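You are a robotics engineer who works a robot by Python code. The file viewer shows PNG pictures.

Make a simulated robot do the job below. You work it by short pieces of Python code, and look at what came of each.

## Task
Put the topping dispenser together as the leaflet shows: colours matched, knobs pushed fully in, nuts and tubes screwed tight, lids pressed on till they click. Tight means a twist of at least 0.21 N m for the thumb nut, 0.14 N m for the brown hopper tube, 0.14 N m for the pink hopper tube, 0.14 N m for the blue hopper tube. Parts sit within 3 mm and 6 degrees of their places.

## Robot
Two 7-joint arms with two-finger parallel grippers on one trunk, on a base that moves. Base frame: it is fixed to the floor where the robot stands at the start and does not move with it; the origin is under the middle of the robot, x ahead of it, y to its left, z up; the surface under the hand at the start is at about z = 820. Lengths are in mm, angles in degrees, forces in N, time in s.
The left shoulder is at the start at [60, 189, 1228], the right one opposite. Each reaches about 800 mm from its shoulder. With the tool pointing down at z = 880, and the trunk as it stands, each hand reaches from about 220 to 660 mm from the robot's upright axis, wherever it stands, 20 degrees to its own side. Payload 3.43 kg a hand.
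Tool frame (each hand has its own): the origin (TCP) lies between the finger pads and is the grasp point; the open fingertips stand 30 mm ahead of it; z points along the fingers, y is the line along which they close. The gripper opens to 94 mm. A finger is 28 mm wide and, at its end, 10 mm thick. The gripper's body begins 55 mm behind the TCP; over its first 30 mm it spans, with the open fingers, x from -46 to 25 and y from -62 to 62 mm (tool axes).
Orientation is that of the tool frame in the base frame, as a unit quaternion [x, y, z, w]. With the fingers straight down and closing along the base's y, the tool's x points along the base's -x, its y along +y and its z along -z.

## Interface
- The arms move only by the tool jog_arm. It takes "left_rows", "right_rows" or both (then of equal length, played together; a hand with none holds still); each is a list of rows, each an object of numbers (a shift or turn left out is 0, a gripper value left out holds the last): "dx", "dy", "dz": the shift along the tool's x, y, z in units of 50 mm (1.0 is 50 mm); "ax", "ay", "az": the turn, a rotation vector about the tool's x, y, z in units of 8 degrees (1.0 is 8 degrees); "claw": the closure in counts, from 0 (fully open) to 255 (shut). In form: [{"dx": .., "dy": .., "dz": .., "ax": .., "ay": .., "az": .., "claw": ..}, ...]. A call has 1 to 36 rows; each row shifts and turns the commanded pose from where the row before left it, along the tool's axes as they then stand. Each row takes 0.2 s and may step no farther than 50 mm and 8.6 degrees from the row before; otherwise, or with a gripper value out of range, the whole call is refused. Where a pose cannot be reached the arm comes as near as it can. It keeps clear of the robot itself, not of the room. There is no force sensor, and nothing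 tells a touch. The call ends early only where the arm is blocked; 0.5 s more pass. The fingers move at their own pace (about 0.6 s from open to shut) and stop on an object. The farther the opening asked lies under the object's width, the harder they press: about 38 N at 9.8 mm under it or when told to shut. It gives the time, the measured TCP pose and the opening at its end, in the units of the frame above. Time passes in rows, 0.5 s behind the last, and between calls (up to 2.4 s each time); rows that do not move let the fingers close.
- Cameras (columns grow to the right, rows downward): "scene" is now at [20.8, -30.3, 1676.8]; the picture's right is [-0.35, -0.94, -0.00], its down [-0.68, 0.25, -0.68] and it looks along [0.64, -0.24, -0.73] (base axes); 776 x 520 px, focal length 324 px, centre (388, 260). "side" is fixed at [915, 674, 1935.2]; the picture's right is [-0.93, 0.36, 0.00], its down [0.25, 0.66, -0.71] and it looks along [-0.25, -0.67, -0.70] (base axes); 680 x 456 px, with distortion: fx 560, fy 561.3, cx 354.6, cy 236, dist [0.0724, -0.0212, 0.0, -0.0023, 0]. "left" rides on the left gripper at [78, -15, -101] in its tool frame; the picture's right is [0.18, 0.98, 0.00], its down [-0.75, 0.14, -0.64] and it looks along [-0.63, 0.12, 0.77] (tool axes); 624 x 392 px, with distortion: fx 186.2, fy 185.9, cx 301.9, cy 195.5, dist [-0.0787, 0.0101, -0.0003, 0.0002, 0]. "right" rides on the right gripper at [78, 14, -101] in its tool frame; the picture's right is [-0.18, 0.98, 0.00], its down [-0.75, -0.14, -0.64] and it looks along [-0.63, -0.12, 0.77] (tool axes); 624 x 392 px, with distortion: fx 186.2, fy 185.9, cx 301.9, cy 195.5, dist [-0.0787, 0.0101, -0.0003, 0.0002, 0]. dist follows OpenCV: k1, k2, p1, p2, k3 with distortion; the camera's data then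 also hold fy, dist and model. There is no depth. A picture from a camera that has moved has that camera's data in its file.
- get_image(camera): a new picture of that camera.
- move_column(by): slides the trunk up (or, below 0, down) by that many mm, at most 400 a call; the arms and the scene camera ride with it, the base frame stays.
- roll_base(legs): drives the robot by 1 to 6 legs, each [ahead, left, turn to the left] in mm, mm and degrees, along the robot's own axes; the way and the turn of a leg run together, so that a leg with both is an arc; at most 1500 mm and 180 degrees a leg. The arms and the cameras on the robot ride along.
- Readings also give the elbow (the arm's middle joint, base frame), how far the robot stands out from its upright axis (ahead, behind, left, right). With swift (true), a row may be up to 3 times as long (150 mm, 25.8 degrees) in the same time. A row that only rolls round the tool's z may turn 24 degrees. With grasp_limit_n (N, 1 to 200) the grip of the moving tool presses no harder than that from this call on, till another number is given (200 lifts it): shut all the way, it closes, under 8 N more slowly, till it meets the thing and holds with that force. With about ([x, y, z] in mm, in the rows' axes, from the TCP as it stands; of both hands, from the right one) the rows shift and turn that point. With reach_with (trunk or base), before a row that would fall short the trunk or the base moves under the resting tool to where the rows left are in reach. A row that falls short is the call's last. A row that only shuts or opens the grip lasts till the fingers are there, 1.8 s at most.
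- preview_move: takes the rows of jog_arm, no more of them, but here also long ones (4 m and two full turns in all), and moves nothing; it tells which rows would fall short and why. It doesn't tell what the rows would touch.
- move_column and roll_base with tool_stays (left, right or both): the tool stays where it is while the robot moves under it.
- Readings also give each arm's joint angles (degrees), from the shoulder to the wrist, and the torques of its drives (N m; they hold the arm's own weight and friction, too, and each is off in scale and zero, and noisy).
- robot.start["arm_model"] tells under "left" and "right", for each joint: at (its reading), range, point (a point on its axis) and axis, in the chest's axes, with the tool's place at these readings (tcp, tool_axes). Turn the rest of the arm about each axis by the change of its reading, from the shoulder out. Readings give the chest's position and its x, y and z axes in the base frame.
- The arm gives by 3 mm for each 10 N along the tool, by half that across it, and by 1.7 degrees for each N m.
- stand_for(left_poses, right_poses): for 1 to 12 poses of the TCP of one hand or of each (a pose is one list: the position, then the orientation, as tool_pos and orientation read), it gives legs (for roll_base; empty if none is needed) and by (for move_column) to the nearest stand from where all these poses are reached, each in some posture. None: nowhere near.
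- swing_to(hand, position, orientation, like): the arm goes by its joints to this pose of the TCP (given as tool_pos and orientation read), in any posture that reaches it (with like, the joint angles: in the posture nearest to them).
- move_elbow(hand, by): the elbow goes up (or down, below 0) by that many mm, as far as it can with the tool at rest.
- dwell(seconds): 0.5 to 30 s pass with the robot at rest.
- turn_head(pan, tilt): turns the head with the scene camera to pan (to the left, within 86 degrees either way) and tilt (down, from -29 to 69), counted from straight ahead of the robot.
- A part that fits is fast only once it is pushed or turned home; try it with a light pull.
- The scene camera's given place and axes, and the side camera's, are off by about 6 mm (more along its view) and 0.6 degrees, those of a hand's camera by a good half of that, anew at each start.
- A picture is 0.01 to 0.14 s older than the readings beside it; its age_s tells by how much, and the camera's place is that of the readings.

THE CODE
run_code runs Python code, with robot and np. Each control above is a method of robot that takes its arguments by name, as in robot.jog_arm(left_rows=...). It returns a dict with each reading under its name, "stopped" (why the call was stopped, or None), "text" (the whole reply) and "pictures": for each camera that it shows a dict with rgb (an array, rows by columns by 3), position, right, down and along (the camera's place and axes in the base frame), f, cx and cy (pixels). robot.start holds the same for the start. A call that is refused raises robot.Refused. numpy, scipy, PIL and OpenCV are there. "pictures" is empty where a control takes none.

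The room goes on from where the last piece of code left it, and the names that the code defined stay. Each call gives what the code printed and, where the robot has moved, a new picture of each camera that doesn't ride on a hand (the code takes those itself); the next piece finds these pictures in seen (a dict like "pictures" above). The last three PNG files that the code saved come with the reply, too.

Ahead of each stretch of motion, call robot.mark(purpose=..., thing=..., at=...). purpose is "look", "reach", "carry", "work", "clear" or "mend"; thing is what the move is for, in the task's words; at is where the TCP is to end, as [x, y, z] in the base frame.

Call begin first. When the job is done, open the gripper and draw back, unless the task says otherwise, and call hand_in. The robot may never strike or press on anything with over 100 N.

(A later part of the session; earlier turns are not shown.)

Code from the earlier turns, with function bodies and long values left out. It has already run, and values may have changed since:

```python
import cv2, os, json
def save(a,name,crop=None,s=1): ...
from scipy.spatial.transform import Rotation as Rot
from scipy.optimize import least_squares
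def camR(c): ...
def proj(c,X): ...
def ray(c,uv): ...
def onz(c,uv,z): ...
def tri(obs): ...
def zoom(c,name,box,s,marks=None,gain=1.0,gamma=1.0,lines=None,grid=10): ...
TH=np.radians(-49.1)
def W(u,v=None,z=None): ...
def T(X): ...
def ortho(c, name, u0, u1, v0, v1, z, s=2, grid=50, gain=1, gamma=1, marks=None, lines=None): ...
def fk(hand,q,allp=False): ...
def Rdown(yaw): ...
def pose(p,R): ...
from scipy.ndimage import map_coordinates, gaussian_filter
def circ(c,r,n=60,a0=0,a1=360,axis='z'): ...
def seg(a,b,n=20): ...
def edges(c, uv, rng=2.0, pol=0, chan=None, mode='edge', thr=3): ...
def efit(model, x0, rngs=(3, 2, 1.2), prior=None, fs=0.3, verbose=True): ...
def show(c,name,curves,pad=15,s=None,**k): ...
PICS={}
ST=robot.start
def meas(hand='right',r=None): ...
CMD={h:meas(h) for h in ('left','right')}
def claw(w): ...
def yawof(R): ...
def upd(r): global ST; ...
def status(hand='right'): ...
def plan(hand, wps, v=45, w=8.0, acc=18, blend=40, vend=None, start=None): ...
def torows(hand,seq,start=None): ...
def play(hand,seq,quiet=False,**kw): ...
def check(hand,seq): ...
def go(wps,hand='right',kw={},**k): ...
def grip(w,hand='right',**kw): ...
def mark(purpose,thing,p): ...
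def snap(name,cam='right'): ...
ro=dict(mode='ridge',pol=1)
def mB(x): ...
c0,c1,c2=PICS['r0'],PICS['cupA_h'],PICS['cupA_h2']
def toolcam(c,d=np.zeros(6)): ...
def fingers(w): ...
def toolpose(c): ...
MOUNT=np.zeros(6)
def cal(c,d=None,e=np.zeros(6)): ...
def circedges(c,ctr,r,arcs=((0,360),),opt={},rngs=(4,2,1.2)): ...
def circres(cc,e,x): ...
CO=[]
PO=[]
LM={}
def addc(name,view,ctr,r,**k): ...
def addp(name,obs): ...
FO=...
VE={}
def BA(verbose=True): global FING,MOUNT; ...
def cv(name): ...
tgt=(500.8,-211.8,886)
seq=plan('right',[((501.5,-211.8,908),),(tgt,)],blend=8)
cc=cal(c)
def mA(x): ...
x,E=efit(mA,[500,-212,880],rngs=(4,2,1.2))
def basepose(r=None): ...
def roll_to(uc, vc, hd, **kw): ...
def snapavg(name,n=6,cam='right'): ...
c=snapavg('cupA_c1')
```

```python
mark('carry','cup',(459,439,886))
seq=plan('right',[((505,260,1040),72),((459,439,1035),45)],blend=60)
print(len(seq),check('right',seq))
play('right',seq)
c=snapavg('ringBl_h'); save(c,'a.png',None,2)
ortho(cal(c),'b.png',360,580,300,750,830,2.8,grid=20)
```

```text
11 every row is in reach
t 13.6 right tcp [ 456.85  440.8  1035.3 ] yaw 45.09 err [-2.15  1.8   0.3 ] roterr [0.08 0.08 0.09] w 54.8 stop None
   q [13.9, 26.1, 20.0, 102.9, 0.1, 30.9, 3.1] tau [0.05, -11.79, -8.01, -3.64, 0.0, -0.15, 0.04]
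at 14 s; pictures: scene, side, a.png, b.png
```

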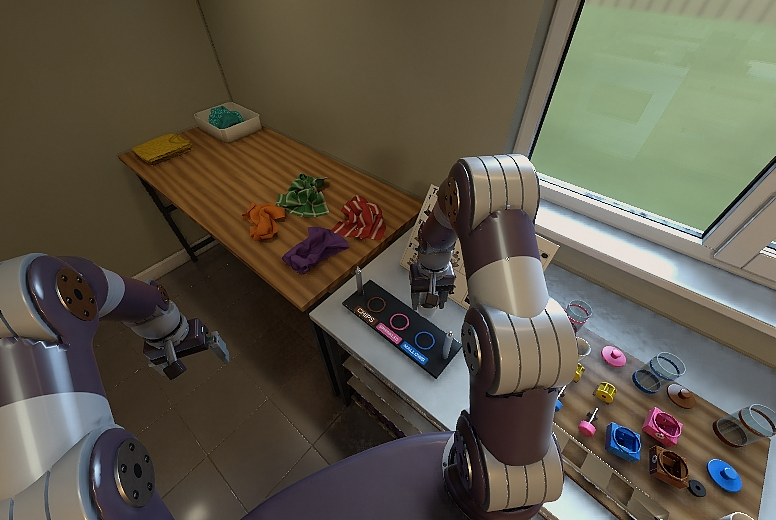

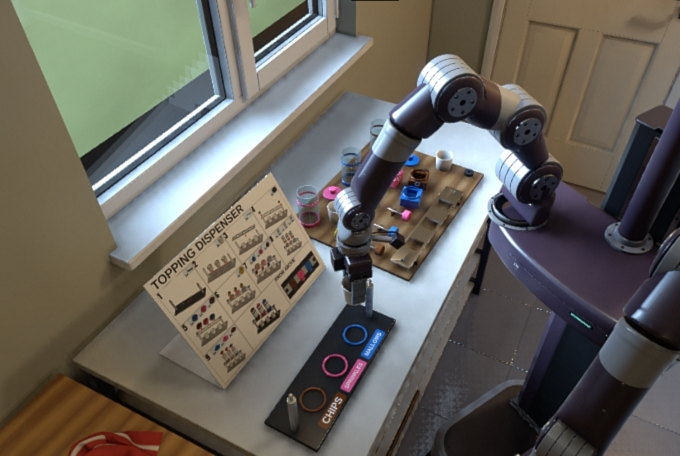

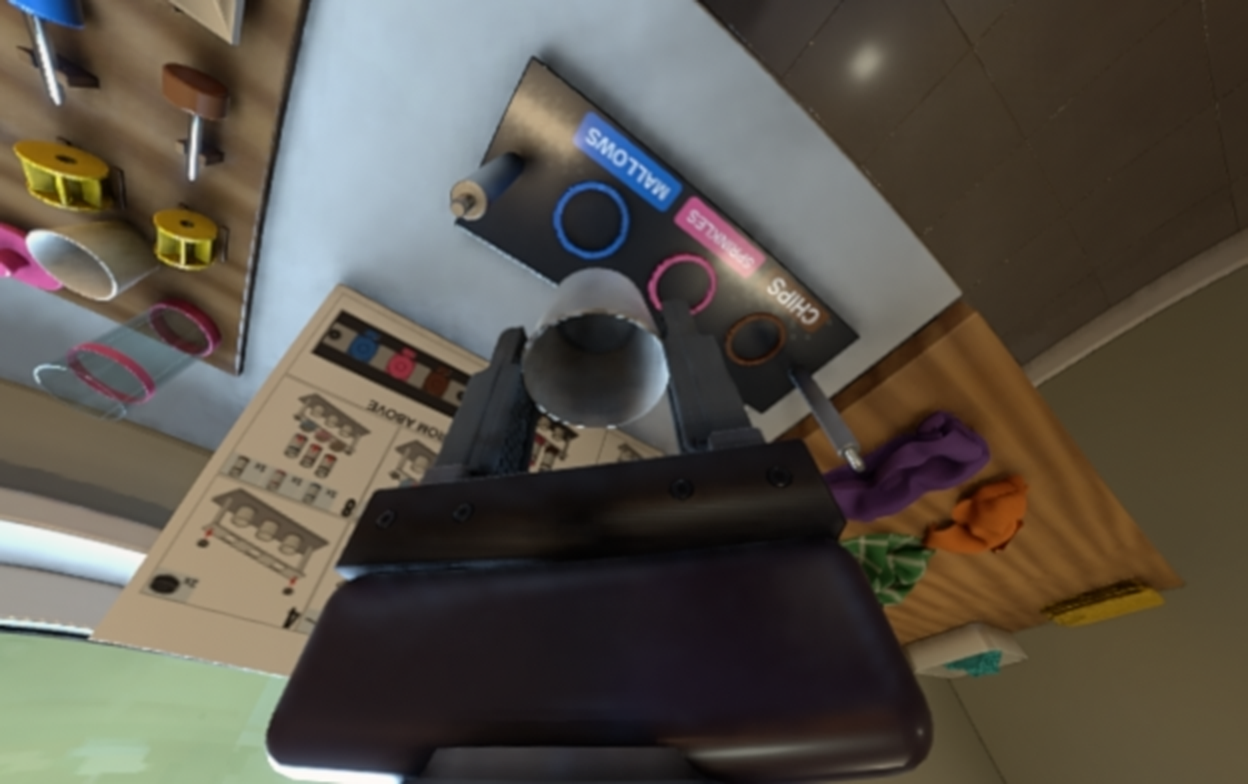

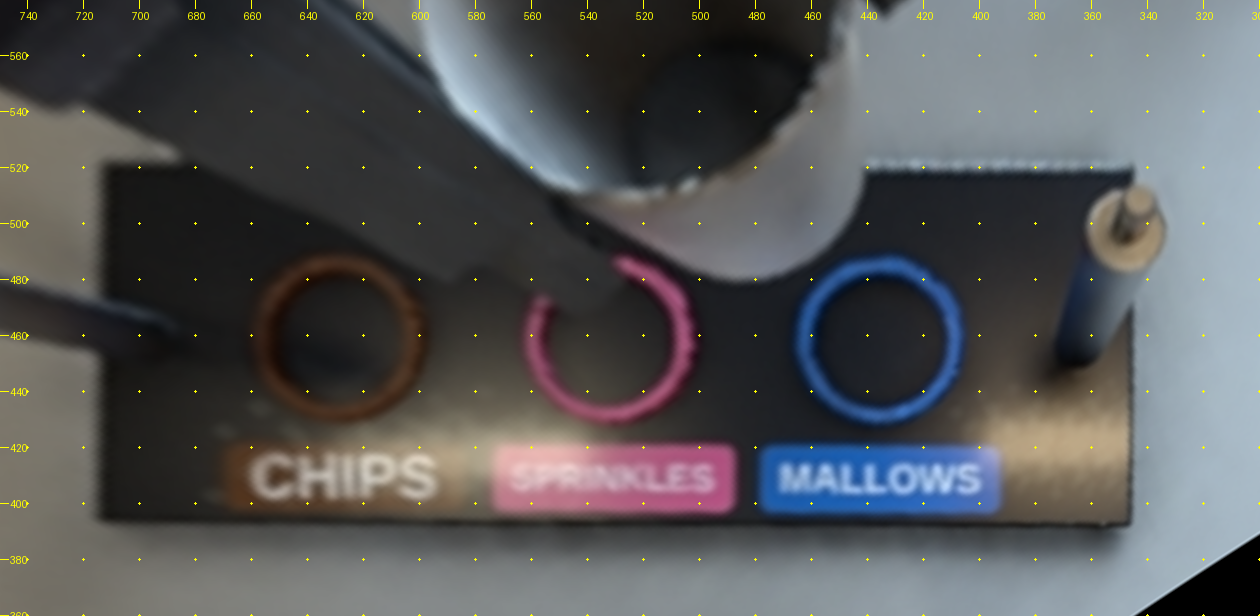

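```python
def sync(c=None,hand='right'):
    # take the measured place as the commanded one (position only)
    p=cal(c)['tool'][0] if c is not None else meas(hand)[0]
    CMD[hand]=(p.copy(),CMD[hand][1])
cc=cal(c)
rg=dict(mode='ridge',pol=1)
def m(x): return [(cc,circ((x[0],x[1],832),x[2]),dict(rg,chan=(0,0.3,0.7)))]
xr,E=efit(m,[457,435,27.5])
sync(c)
go([((xr[0],xr[1],912),)])
c=snapavg('ringBl_l'); cc=cal(c)
zoom(c,'a.png',(200,40,420,240),5,gamma=0.8)
ortho(cal(c),'b.png',360,580,300,750,830,2.8,grid=20)
zoom(PICS['ringBl_h'],'c.png',(210,15,450,245),5,gamma=0.8)
```

```text
fit [458.09 435.59  26.55] n 60 rms 0.16 med 0.10
t 15.0 right tcp [459.76 435.77 911.5 ] yaw 45.09 err [ 1.67  0.18 -0.5 ] roterr [0.16 0.17 0.09] w 54.8 stop None
   q [14.6, 42.3, 26.9, 95.0, 0.3, 15.7, 2.2] tau [-0.18, -13.14, -7.5, -2.34, -0.1, -0.11, 0.04]
at 15 s; pictures: scene, side, a.png, b.png, c.png
```

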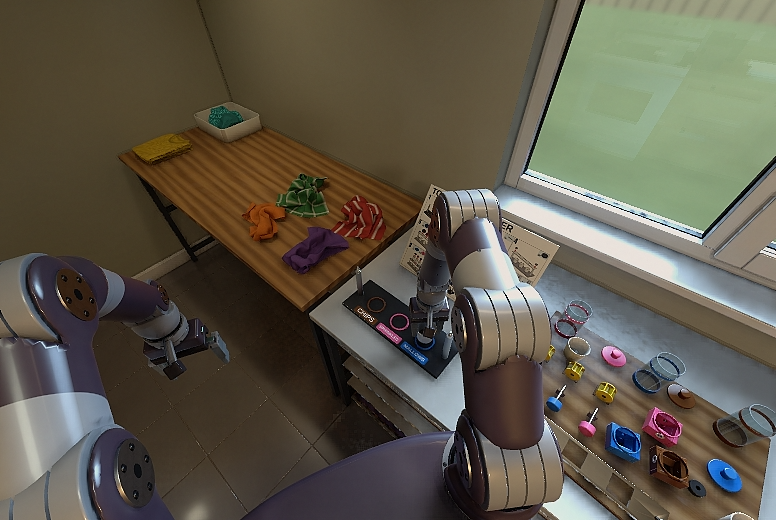

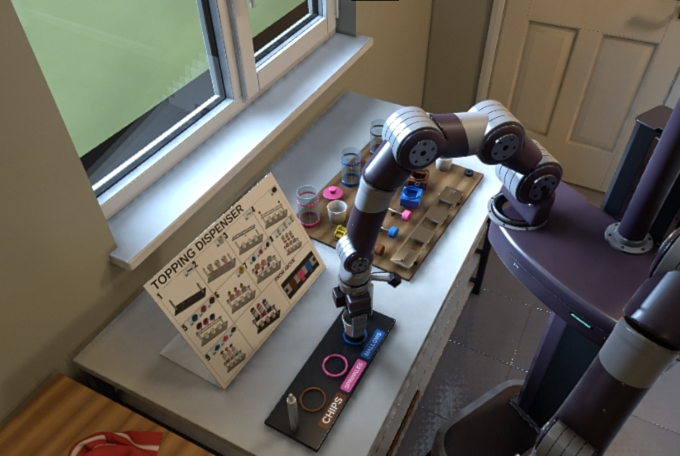

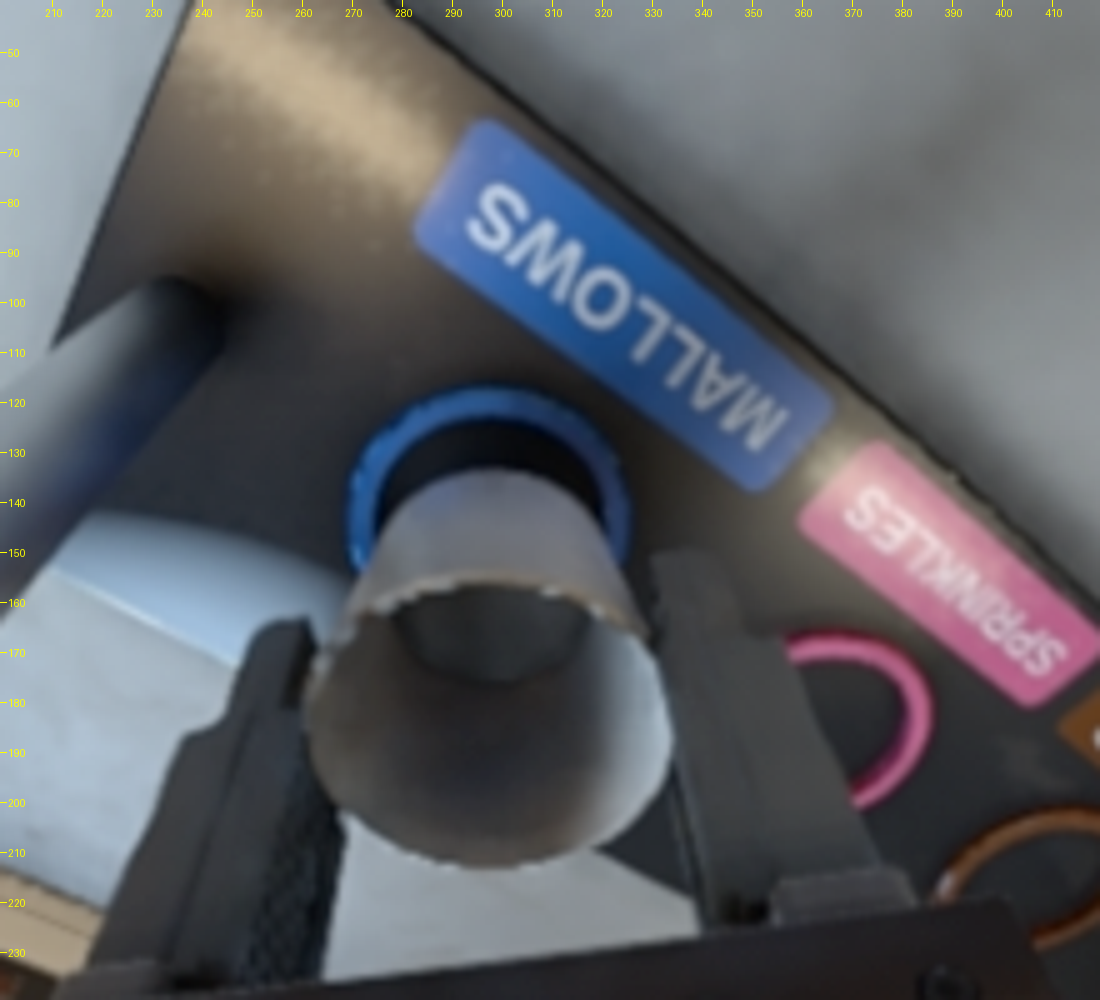

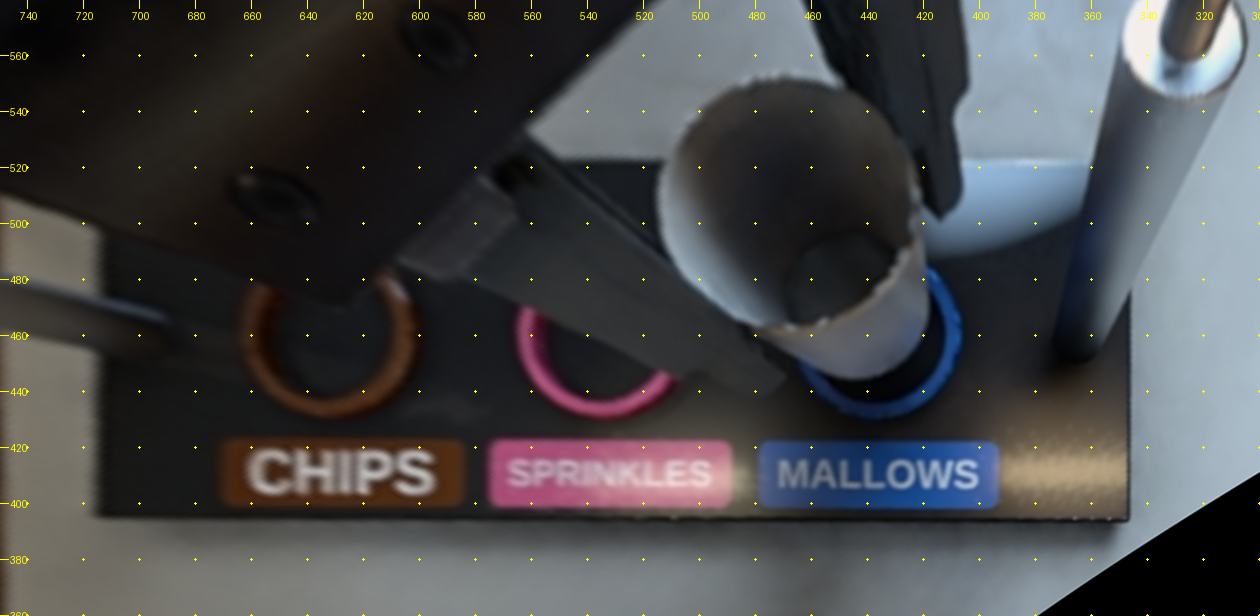

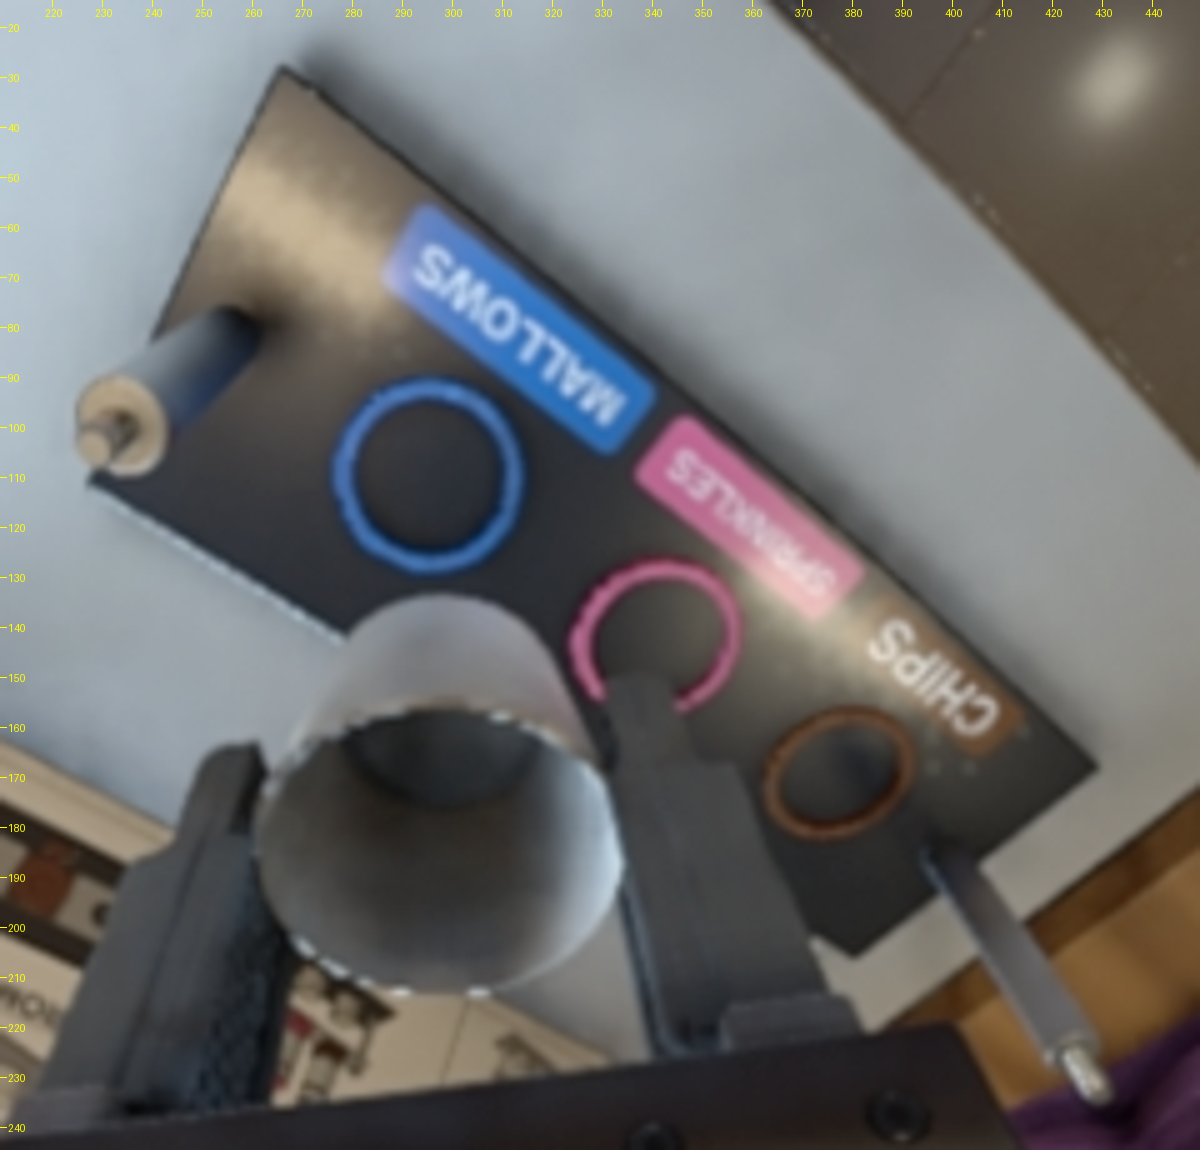

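```python
def patch(cc,ctr,h,s=2,hv=None):
    hv=hv or h
    uu,vv=np.meshgrid(np.arange(-h,h+1e-6,1/s),np.arange(-hv,hv+1e-6,1/s),indexing='ij')
    p=proj(cc,W(np.stack([ctr[0]+uu,ctr[1]+vv,np.full_like(uu,ctr[2])],-1))).astype(np.float32)
    return cv2.remap(cc['rgb'].astype(np.float32),p[...,0],p[...,1],cv2.INTER_CUBIC)
def pmatch(ca,cb,ctr,h=12,rng=6,hv=None,cb_off=(0,0)):
    s=3; hv=hv or h
    A=patch(ca,ctr,h,s,hv); c2=np.array(ctr,float)+[cb_off[0],cb_off[1],0]; B=patch(cb,c2,h+rng,s,hv+rng)
    f=lambda a:(gaussian_filter(a,(2,2,0))-gaussian_filter(a,(10,10,0))).astype(np.float32)
    m=cv2.matchTemplate(f(B),f(A),cv2.TM_CCOEFF_NORMED); i,j=np.unravel_index(m.argmax(),m.shape)
    if not(0<i<m.shape[0]-1 and 0<j<m.shape[1]-1): return None,0
    di=0.5*(m[i-1,j]-m[i+1,j])/(m[i-1,j]-2*m[i,j]+m[i+1,j]); dj=0.5*(m[i,j-1]-m[i,j+1])/(m[i,j-1]-2*m[i,j]+m[i,j+1])
    return c2+np.array([(i+di)/s-rng,(j+dj)/s-rng,0]),float(m[i,j])
REF={}
def track(name,ref,ctr,views,h=12,thr=0.7,hv=None,rng=6):
    ca=cv(ref)
    if name not in REF:
        REF[name]=(ref,proj(ca,W(np.array(ctr,float))),h,hv); PO.append((name,ref,REF[name][1])); LM[name]=np.array(ctr,float)
    ref,uv,h,hv=REF[name]; ca=cv(ref); ctr=T(onz(ca,uv,LM[name][2]))
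    for v in views:
        q,sc=pmatch(ca,cv(v),ctr,h,rng,hv)
        print(name,v,None if q is None else q-ctr,'%.2f'%sc)
        if sc>thr: PO.append((name,v,proj(cv(v),W(q))))
for n,p in {'labM1':(410,410,831),'labM2':(410,462,831),'labS1':(410,505,831),'labS2':(410,558,831),'labC1':(410,607,831),'labC2':(410,650,831)}.items():
    track(n,'ringBl_l',p,['ringBl_h'],h=13,hv=18)
# bridge and others, seen before and after the drive
addp('brWin2a',[('r0',(375.3,122)),('cupA_c1',(367.5,1))]) if False else None
addp('brW2BL',[('r0',(387,135.3)),('cupA_c1',(364.3,54))])
addp('brW2FL',[('r0',(404,120.3)),('cupA_c1',(405,52.2))])
addp('brW3BR',[('r0',(399.7,151.7)),('cupA_c1',(358.8,107.2))])
addp('brW3FR',[('r0',(417.5,138.8)),('cupA_c1',(395,105.2))])
addp('brFL',[('r0',(442.6,162.3)),('cupA_c1',(384,180))])
BA()
for n,v,uv in PO[-10:]: print(n,v,proj(cv(v),W(LM[n]))-uv)
```

```text
labM1 ringBl_h [-1.62 -0.69  0.  ] 0.87
labM2 ringBl_h [-1.59 -0.51  0.  ] 0.88
labS1 ringBl_h [-1.58 -0.99  0.  ] 0.70
labS2 ringBl_h [-1.99 -0.48  0.  ] 0.72
labC1 ringBl_h [-1.53 -0.67  0.  ] 0.94
labC2 ringBl_h [-1.5  -0.45  0.  ] 0.96
mount [ 4.7   4.28 -2.26 -0.35 -0.05 -0.17] sd [1.27 0.86 2.18 0.21 0.18 0.2 ] finger [13.37 30.13  0.6 ] cost 33.131058654594526 402
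cupA_c1 [ 0.05 -0.08 -0.1  -0.01 -0.01  0.  ]
cupA_h [ 0.06  0.26 -0.11  0.   -0.01  0.03]
cupA_h2 [ 0.45 -0.34  0.14 -0.   -0.   -0.01]
r0 [-0.82  0.13  0.08  0.02  0.04 -0.02]
ringBl_h [ 0.49 -0.03  0.   -0.   -0.02 -0.01]
ringBl_l [-0.49  0.03 -0.    0.    0.01  0.01]
boardBR [ 785.4  -326.08  829.8 ]
brBR [ 466.42 -171.29  849.41]
brFL [417.46 208.57 828.93]
brFR [ 408.51 -167.89  847.5 ]
brW2BL [467.99  29.33 849.22]
brW2FL [426.24  31.19 849.29]
brW3BR [471.79  81.74 850.19]
brW3FR [430.4   82.88 853.5 ]
cupA [ 499.93 -211.89  880.07   26.98]
cupB [ 517.   -273.68  880.47   26.97]
labC1 [408.85 605.21 832.82]
labC2 [408.86 648.75 832.23]
labM1 [408.14 408.7  842.03]
labM2 [408.84 460.55 834.72]
labS1 [406.77 491.68 852.57]
labS2 [408.77 556.56 832.82]
lidBlueK [ 621.41 -249.4   859.63]
nut1 [ 553.89 -208.84  847.2 ]
nut2 [ 431.42 -274.48  845.21]
brW2BL r0 [-0.25  0.04]
brW2BL cupA_c1 [0.11 0.05]
brW2FL r0 [ 0.59 -0.01]
brW2FL cupA_c1 [-0.2  -0.12]
brW3BR r0 [-0.07  0.01]
brW3BR cupA_c1 [0.04 0.02]
brW3FR r0 [-0.15 -0.01]
brW3FR cupA_c1 [0.07 0.05]
brFL r0 [0.27 0.11]
brFL cupA_c1 [-0.12 -0.17]
at 15 s; pictures: none, as the robot has not moved
```

```python
GROUPS={'base':['labM1','labM2','labS1','labS2','labC1','labC2'],'bridge0':['brBR','brFR','brFL','brW2BL','brW2FL','brW3BR','brW3FR']}
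from scipy.sparse import lil_matrix
def BA(verbose=False):
    global MOUNT,FING
    views=sorted({o[1] for o in CO+PO}); names=sorted({o[0] for o in CO+PO})
    x0=np.concatenate([MOUNT,[13,30,0]]+[VE.get(v,np.zeros(6)) for v in views]+[LM[n] for n in names])
    byv={v:[(n,uv) for n,vv,uv in PO if vv==v] for v in views}
    def unpack(x):
        i=9; ve={};lm={}
        for v in views: ve[v]=x[i:i+6]; i+=6
        for n in names: lm[n]=x[i:i+len(LM[n])]; i+=len(LM[n])
        return x[:6],x[6:9],ve,lm
    def res(x):
        d,f,ve,lm=unpack(x); r=[d/np.array([4,4,4,.4,.4,.4]),(f-[13,30,0])/np.array([1.5,0.7,0.7])]
        cs={v:cal(PICS[v],d,ve[v]) for v in views}
        for v in views: r.append(ve[v]/np.array([.6,.6,.6,.07,.07,.07]))
        for n,v,e in CO: r.append(circres(cs[v],e,lm[n])/0.25*np.sqrt(min(1,10/len(e))))
        for v in views:
            if byv[v]:
                sg=np.array([0.25 if n in REF else 0.5 for n,uv in byv[v]])[:,None]
                r.append(((proj(cs[v],W(np.array([lm[n][:3] for n,uv in byv[v]])))-np.array([uv for n,uv in byv[v]]))/sg).ravel())
        for g in GROUPS.values():
            z=np.array([lm[n][2] for n in g if n in lm]); r.append((z-z.mean())/0.15)
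        tc=toolcam(c0,d)
        for w,o in FO:
            h=w/2+f[2]; r.append((proj(tc,np.array([[f[0],-h,f[1]],[-f[0],-h,f[1]],[f[0],h,f[1]],[-f[0],h,f[1]]]))-np.array(o)).ravel()/1.0)
        return np.concatenate(r)
    s=least_squares(res,x0,max_nfev=6); s=least_squares(res,s.x,loss='soft_l1',max_nfev=15); d,f,ve,lm=unpack(s.x)
    sd=np.sqrt(np.diag(np.linalg.inv(s.jac.T@s.jac)))
    MOUNT=d; FING=f; VE.update(ve); LM.update(lm)
    print('mount',d,'sd',sd[:6],'finger',f,'cost',s.cost,len(s.fun))
    print({k:round(float(np.mean([LM[n][2] for n in g])),2) for k,g in GROUPS.items()})
    if verbose:
        for v in views: print(v,ve[v])
        for n in names: print(n,LM[n])
BA(True)
cc=cv('ringBl_l'); zb=LM['labM1'][2]
ch=cv('ringBl_h')
def m(x): return [(cc,circ((x[0],x[1],x[2]),x[3],40,130,320),dict(rg,chan=(0,0.3,0.7))),(ch,circ(x[:3],x[3]),dict(rg,chan=(0,0.3,0.7)))]
def m(x): return [(cc,circ((x[0],x[1],x[2]),x[3],40,130,320),{}),(ch,circ(x[:3],x[3]),{})]
xr,E=efit(m,[457.5,434.5,zb+3,24.3],rngs=(1.5,1))
p,R=cc['tool']; print('tool',T(p))
def m(x): return [(cc,circ((x[0],x[1],T(p)[2]-56.5),22.5,30,165,285),{})]
xc,E=efit(m,T(p)[:2],rngs=(2,1.2))
show(cc,'a.png',[circ(xr[:3],xr[3]),circ((xc[0],xc[1],T(p)[2]-56.5),22.5)])
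```

```text
mount [ 4.52  4.26 -1.7  -0.31 -0.12 -0.18] sd [1.2  0.82 1.96 0.2  0.18 0.19] finger [13.32 30.05  0.44] cost 41.495565242712004 415
{'base': 831.1, 'bridge0': 848.35}
cupA_c1 [ 0.08  0.02 -0.04  0.   -0.    0.01]
cupA_h [ 0.09  0.29 -0.16  0.   -0.01  0.03]
cupA_h2 [ 0.47 -0.39  0.27 -0.   -0.   -0.01]
r0 [-1.17  0.05 -0.05  0.    0.03 -0.03]
ringBl_h [ 0.59  0.19 -0.    0.01 -0.02 -0.01]
ringBl_l [-0.59 -0.19  0.   -0.    0.01  0.01]
boardBR [ 785.32 -325.66  829.81]
brBR [ 466.84 -170.92  848.36]
brFL [425.25 194.35 848.34]
brFR [ 409.03 -168.02  848.34]
brW2BL [468.11  29.86 848.35]
brW2FL [426.25  31.73 848.35]
brW3BR [471.68  82.68 848.36]
brW3FR [428.76  84.83 848.36]
cupA [ 500.07 -211.73  879.95   26.95]
cupB [ 517.14 -273.41  880.28   26.94]
labC1 [409.33 606.66 831.1 ]
labC2 [409.28 649.8  831.1 ]
labM1 [409.59 409.74 831.1 ]
labM2 [409.52 461.74 831.1 ]
labS1 [409.46 504.7  831.1 ]
labS2 [409.25 557.71 831.1 ]
lidBlueK [ 621.42 -249.13  859.58]
nut1 [ 553.98 -208.64  847.17]
nut2 [ 431.72 -274.21  845.07]
fit [458.26 435.53 834.99  24.03] n 97 rms 0.17 med 0.06
tool [458.91 436.23 912.03]
fit [458.96 436.89] n 30 rms 0.11 med 0.10
at 15 s; pictures: a.png
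```

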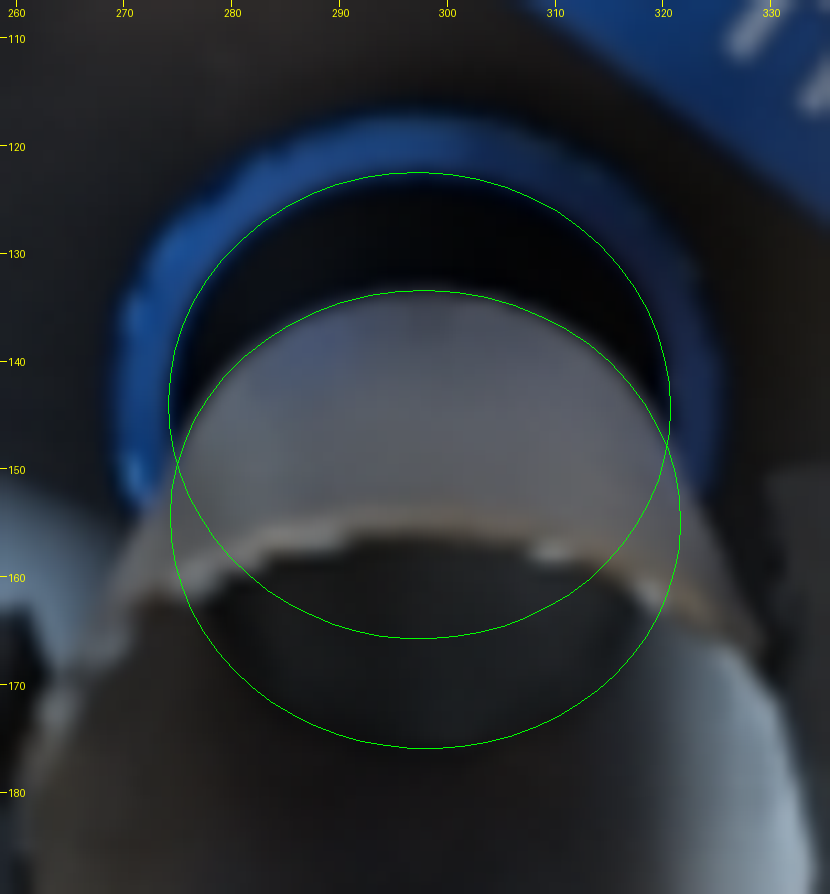

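```python
def cur(hand='right'): return T(CMD[hand][0])
p0=cur()
go([(p0+[-0.7,-1.2,-12],),(p0+[-0.7,-1.2,-24.8],)],blend=5,acc=10,vend=5)
c=snapavg('cupA_set'); cc=cal(c); p=T(cc['tool'][0]); print(p)
zoom(c,'a.png',(240,100,360,230),8,gamma=0.8,lines=[proj(cc,W(circ(xr[:3],xr[3])))])
```

```text
t 16.1 right tcp [460.16 435.16 889.3 ] yaw 45.09 err [2.77 0.77 2.1 ] roterr [0.16 0.01 0.09] w 54.8 stop None
   q [14.7, 45.9, 27.8, 92.6, 0.2, 13.4, 2.2] tau [0.15, -10.87, -6.54, -2.23, 0.0, -0.02, 0.02]
[460.09 434.67 889.5 ]
at 16 s; pictures: scene, side, a.png
```

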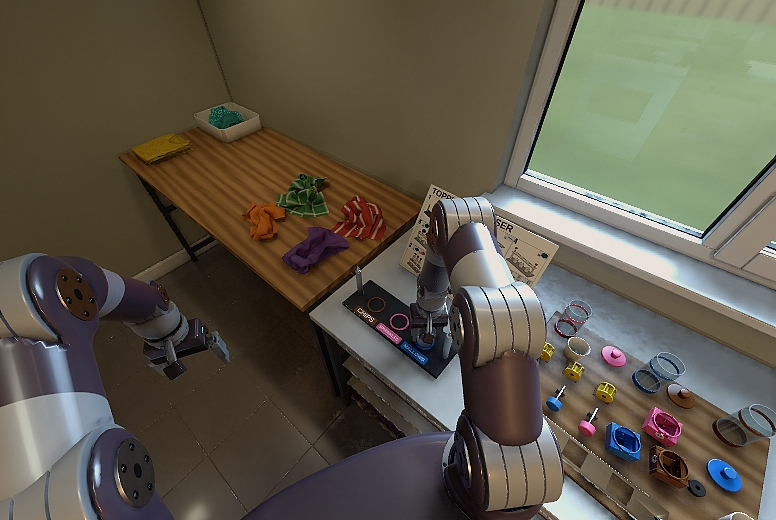

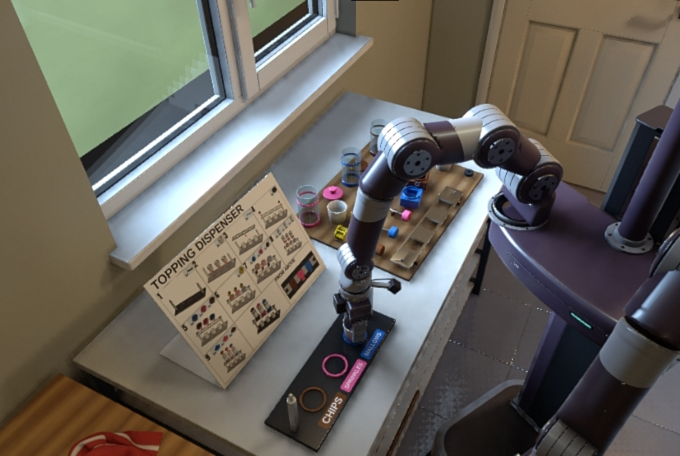

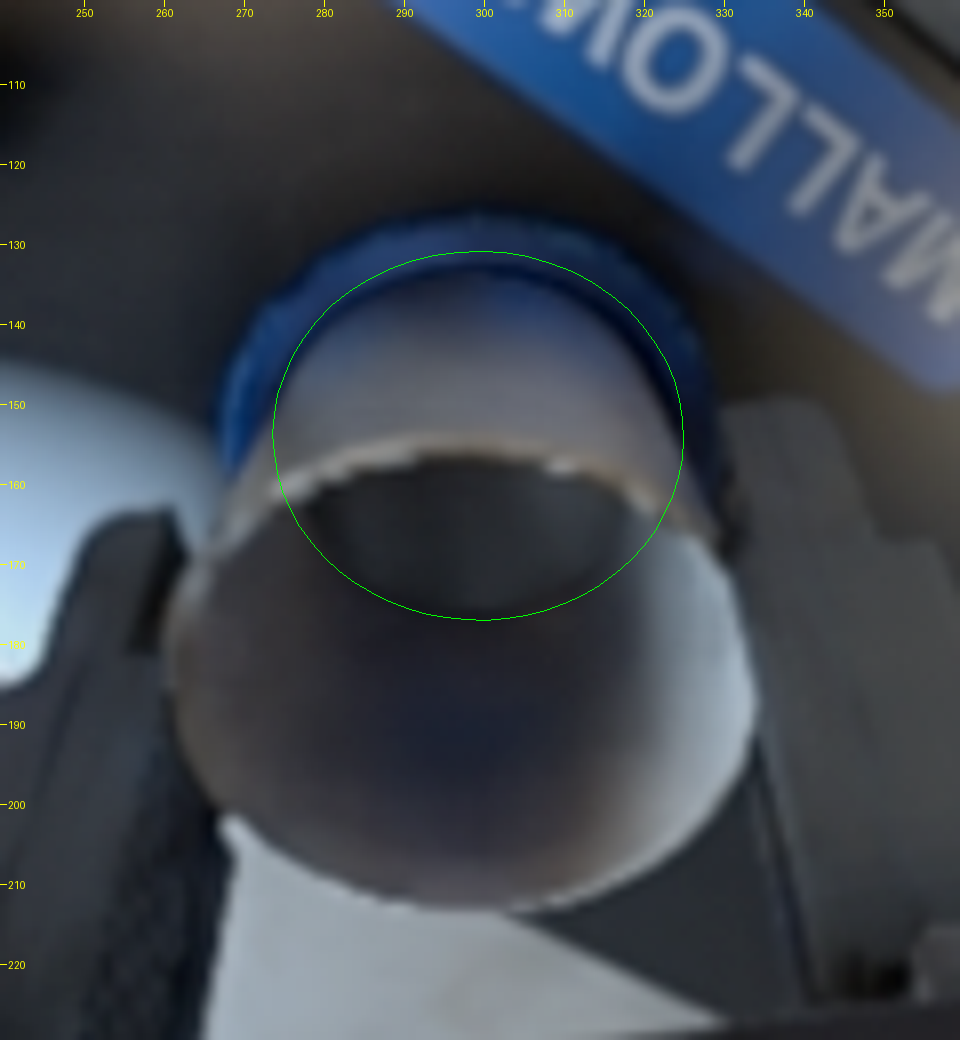

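```python
mark('clear','cup',(458,434,1005))
p0=cur()
seq=[(CMD['right'][0],CMD['right'][1],claw(74))]*2
play('right',seq,quiet=True)
go([(p0+[0,0,118],)],vend=30)
c=snapavg('cupA_done',3)
mark('reach','cup',(517,-273.4,886))
seq=plan('right',[((470,330,1010),38),((510,-200,975),3),((516,-273,930),0)],blend=60)
print(len(seq),check('right',seq))
play('right',seq)
c=snapavg('cupB_h'); save(c,'a.png',None,2); save(PICS['cupA_done'],'b.png',None,2)
cc=cal(c)
def m(x): return [(cc,circ(x[:3],26.95),ro)]
x,E=efit(m,LM['cupB'][:3],rngs=(4,2,1.2)); print(T(cc['tool'][0]))
```

```text
t 18.3 right tcp [ 457.06  434.93 1005.3 ] yaw 45.09 err [-0.34  0.54  0.1 ] roterr [0.16 0.01 0.09] w 73.5 stop None
   q [14.5, 28.6, 23.3, 102.1, 0.1, 25.9, 2.4] tau [-0.42, -11.2, -8.29, -3.67, -0.06, -0.01, 0.08]
19 every row is in reach
t 23.0 right tcp [ 517.28 -274.63  928.9 ] yaw 0.43 err [ 1.28 -1.63 -1.1 ] roterr [ 0.15 -0.06  0.43] w 73.5 stop None
   q [116.4, 67.4, 9.2, 56.0, 0.3, 47.5, -54.8] tau [-0.66, -17.21, -9.84, -4.71, -0.07, -0.15, 0.1]
fit [ 518.22 -274.4   879.7 ] n 60 rms 0.22 med 0.10
[ 517.62 -274.33  928.67]
at 23 s; pictures: scene, side, a.png, b.png
```

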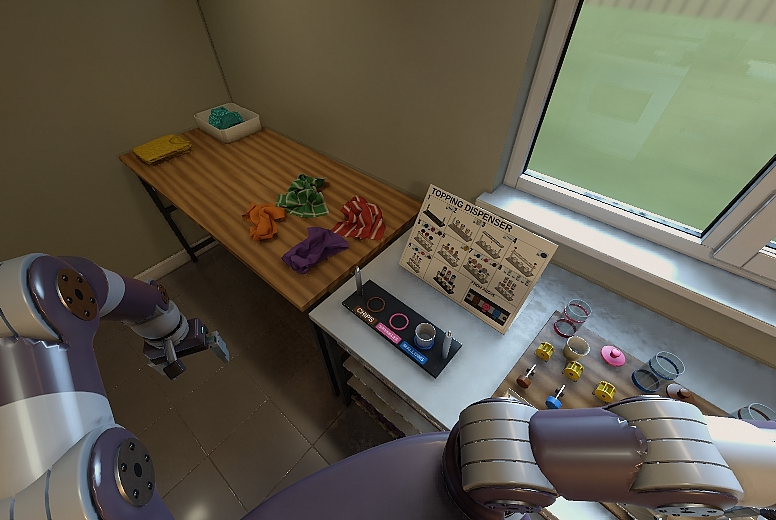

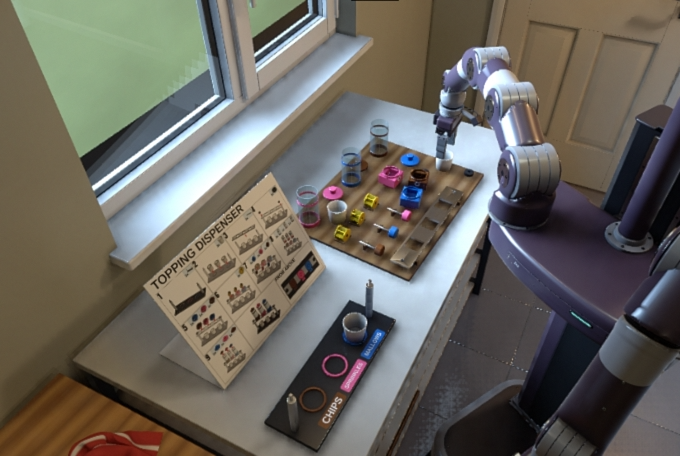

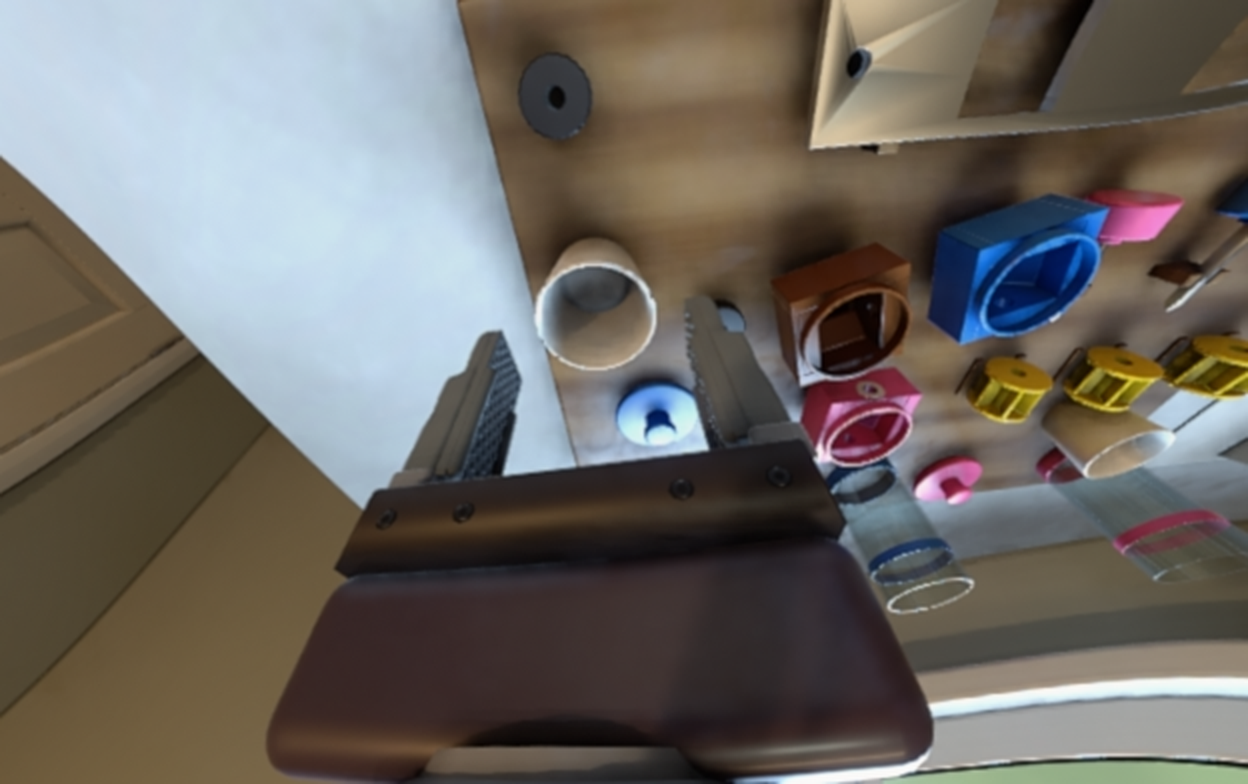

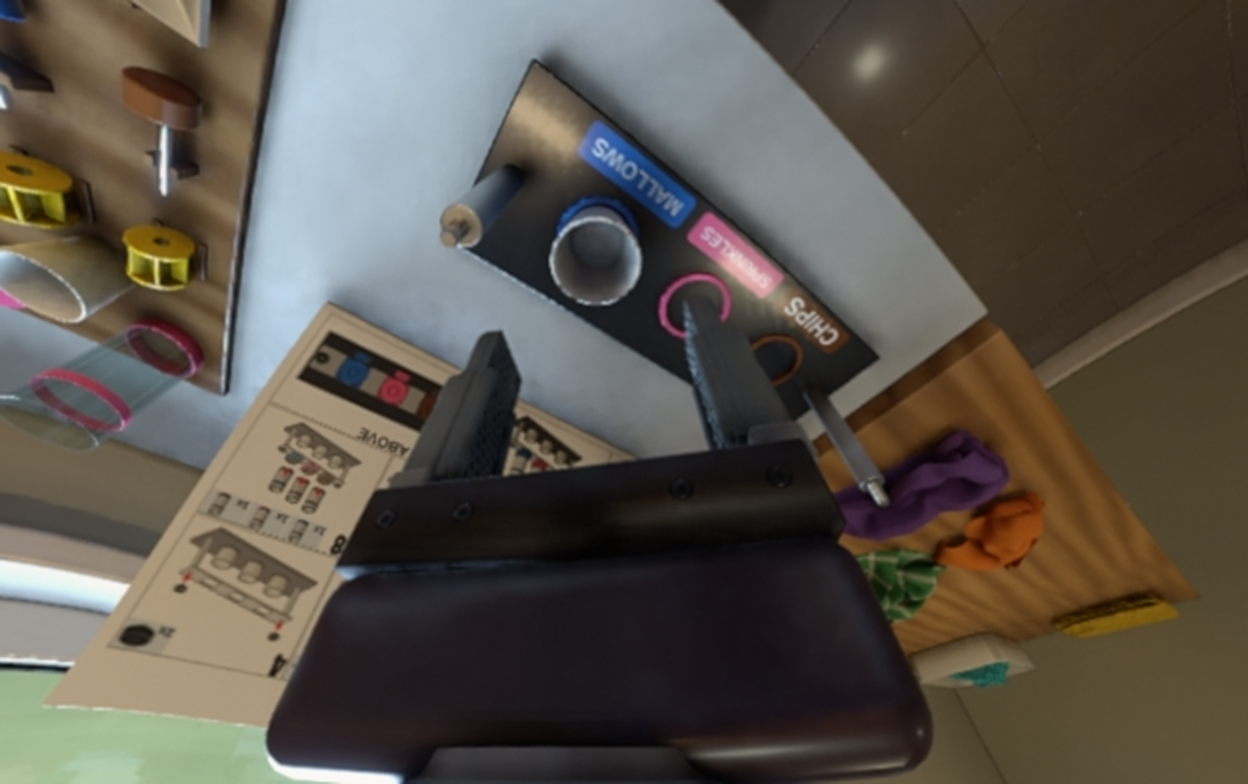

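```python
zoom(PICS['cupB_h'],'a.png',(375,85,565,245),6,gamma=0.7)
p0=cur()
seq=plan('right',[(p0+[0.6,0,-42.3],)])
print(check('right',seq))
play('right',seq+[(seq[-1][0],seq[-1][1],255)],grasp_limit_n=12)
c=snapavg('cupB_g',3); cc=cal(c); pg=T(cc['tool'][0])
def mA(x): return [(cc,circ(x[:3],26.95,25,a,b),ro) for a,b in ((135,225),(-45,45))]
x,E=efit(mA,[518,-274,880],rngs=(3,2,1.2)); print(pg)
mark('carry','cup',(458.2,530.5,889))
p0=cur()
seq=plan('right',[(p0+[0,0,85],),((480,250,1035),32),((459,500,1035),45),((457.5,530.5,990),45),((457.5,530.5,912),45)],blend=[35,60,30,20])
print(len(seq),check('right',seq))
play('right',seq)
c=snapavg('ringPk_l'); cc=cal(c)
zoom(c,'b.png',(200,40,420,240),5,gamma=0.8)
```

```text
every row is in reach
t 25.5 right tcp [ 519.06 -272.73  886.9 ] yaw 0.07 err [ 2.46  0.27 -0.8 ] roterr [0.21 0.1  0.07] w 55.4 stop None
   q [116.1, 73.5, 9.3, 51.9, 0.1, 45.3, -54.0] tau [-0.25, -17.27, -9.9, -4.56, -0.05, -0.08, 0.08]
fit [ 518.64 -271.48  879.75] n 50 rms 0.22 med 0.12
[ 519.06 -271.73  887.15]
25 every row is in reach
t 31.0 right tcp [459.24 532.   912.2 ] yaw 45.09 err [1.74 1.5  0.2 ] roterr [ 0.09 -0.24  0.09] w 55.0 stop None
   q [6.3, 52.9, 20.5, 77.9, 0.0, 28.5, 10.8] tau [-0.51, -14.31, -8.89, -3.99, -0.04, -0.13, 0.08]
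at 31 s; pictures: scene, side, a.png, b.png
```

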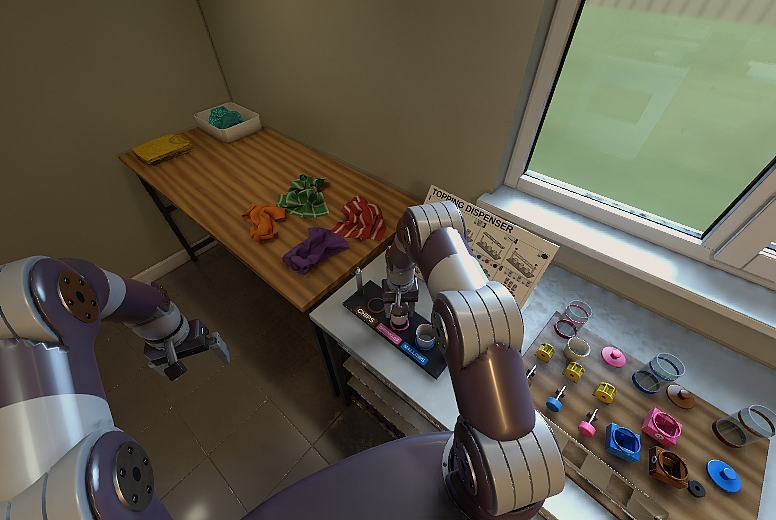

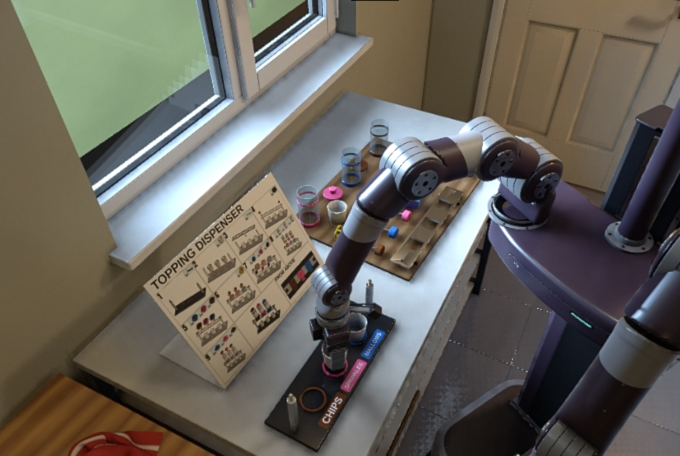

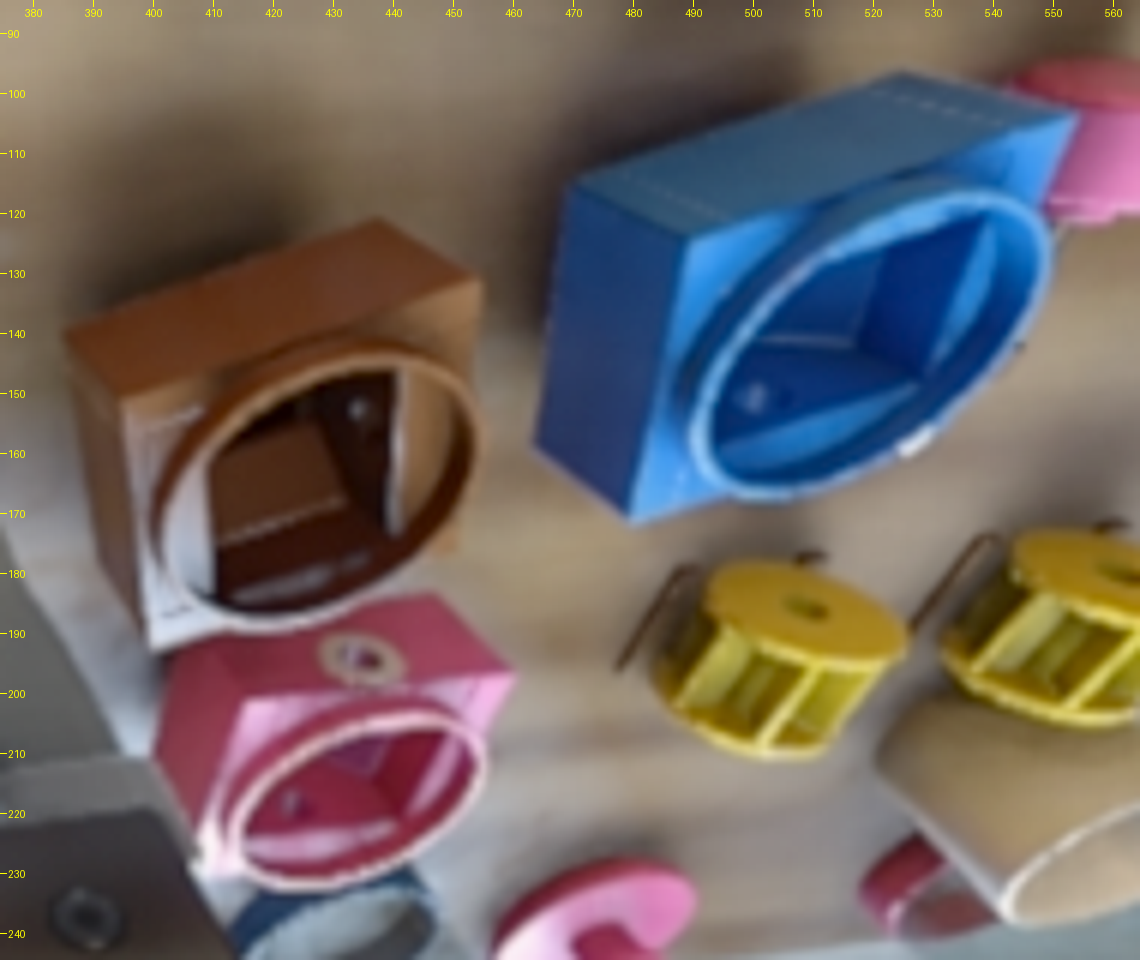

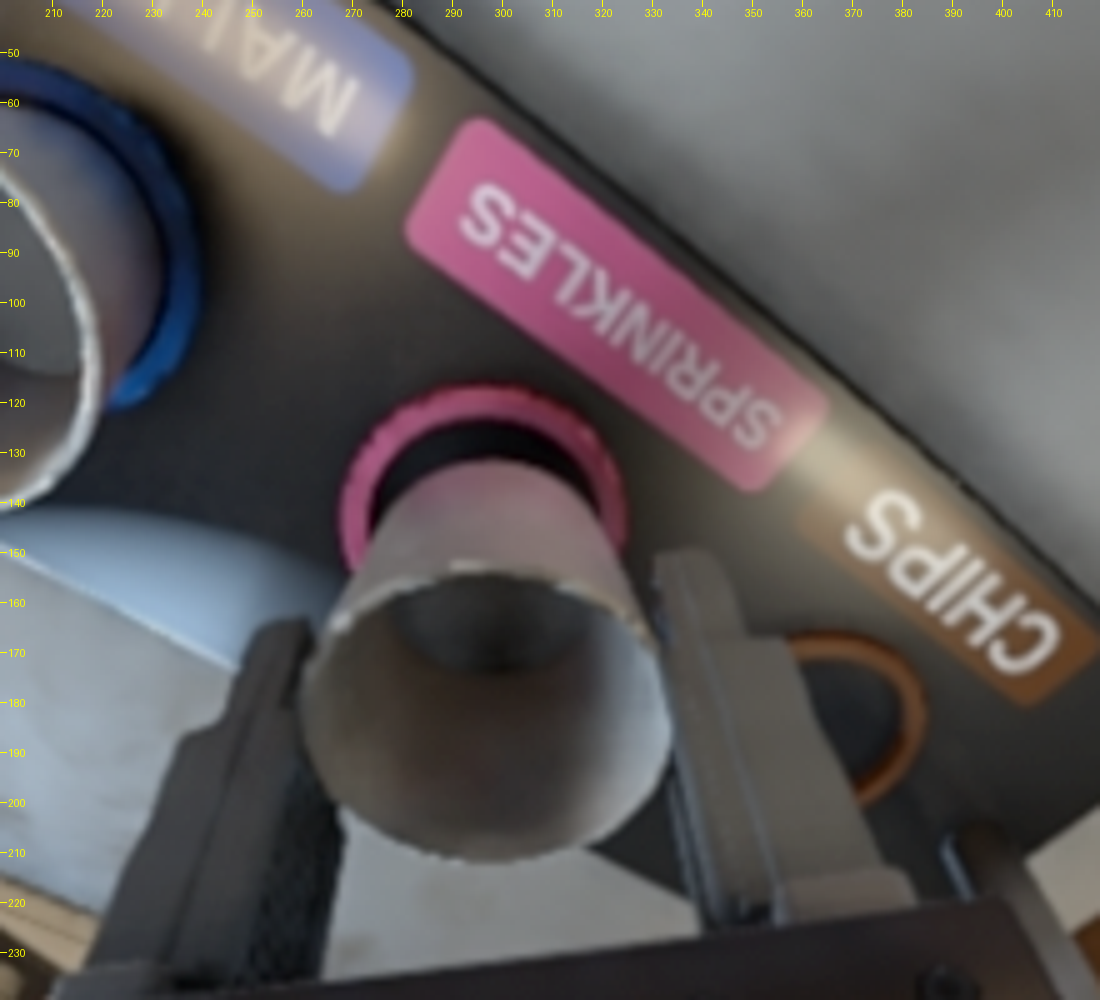

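```python
def cupoff(c,ctr,drop,a=(130,320),b=(165,285)):
    cc=cal(c); p=T(cc['tool'][0])
    def m(x): return [(cc,circ((x[0],x[1],835),24.03,40,*a),{})]
    xr,E=efit(m,ctr,rngs=(2.5,1.5,1))
    def m(x): return [(cc,circ((x[0],x[1],p[2]-drop),22.5,30,*b),{})]
    xc,E=efit(m,p[:2],rngs=(2,1.2))
    show(cc,'a.png',[circ((xr[0],xr[1],835),24.03),circ((xc[0],xc[1],p[2]-drop),22.5)])
    print('tool',p,'shift',xr-xc); return xr-xc,p
d,p=cupoff(PICS['ringPk_l'],(458.5,530.5),57.2)
```

```text
fit [459.57 530.81] n 36 rms 0.30 med 0.07
fit [458.55 532.01] n 30 rms 0.14 med 0.11
tool [459.19 532.41 911.68] shift [ 1.02 -1.21]
at 31 s; pictures: a.png
```

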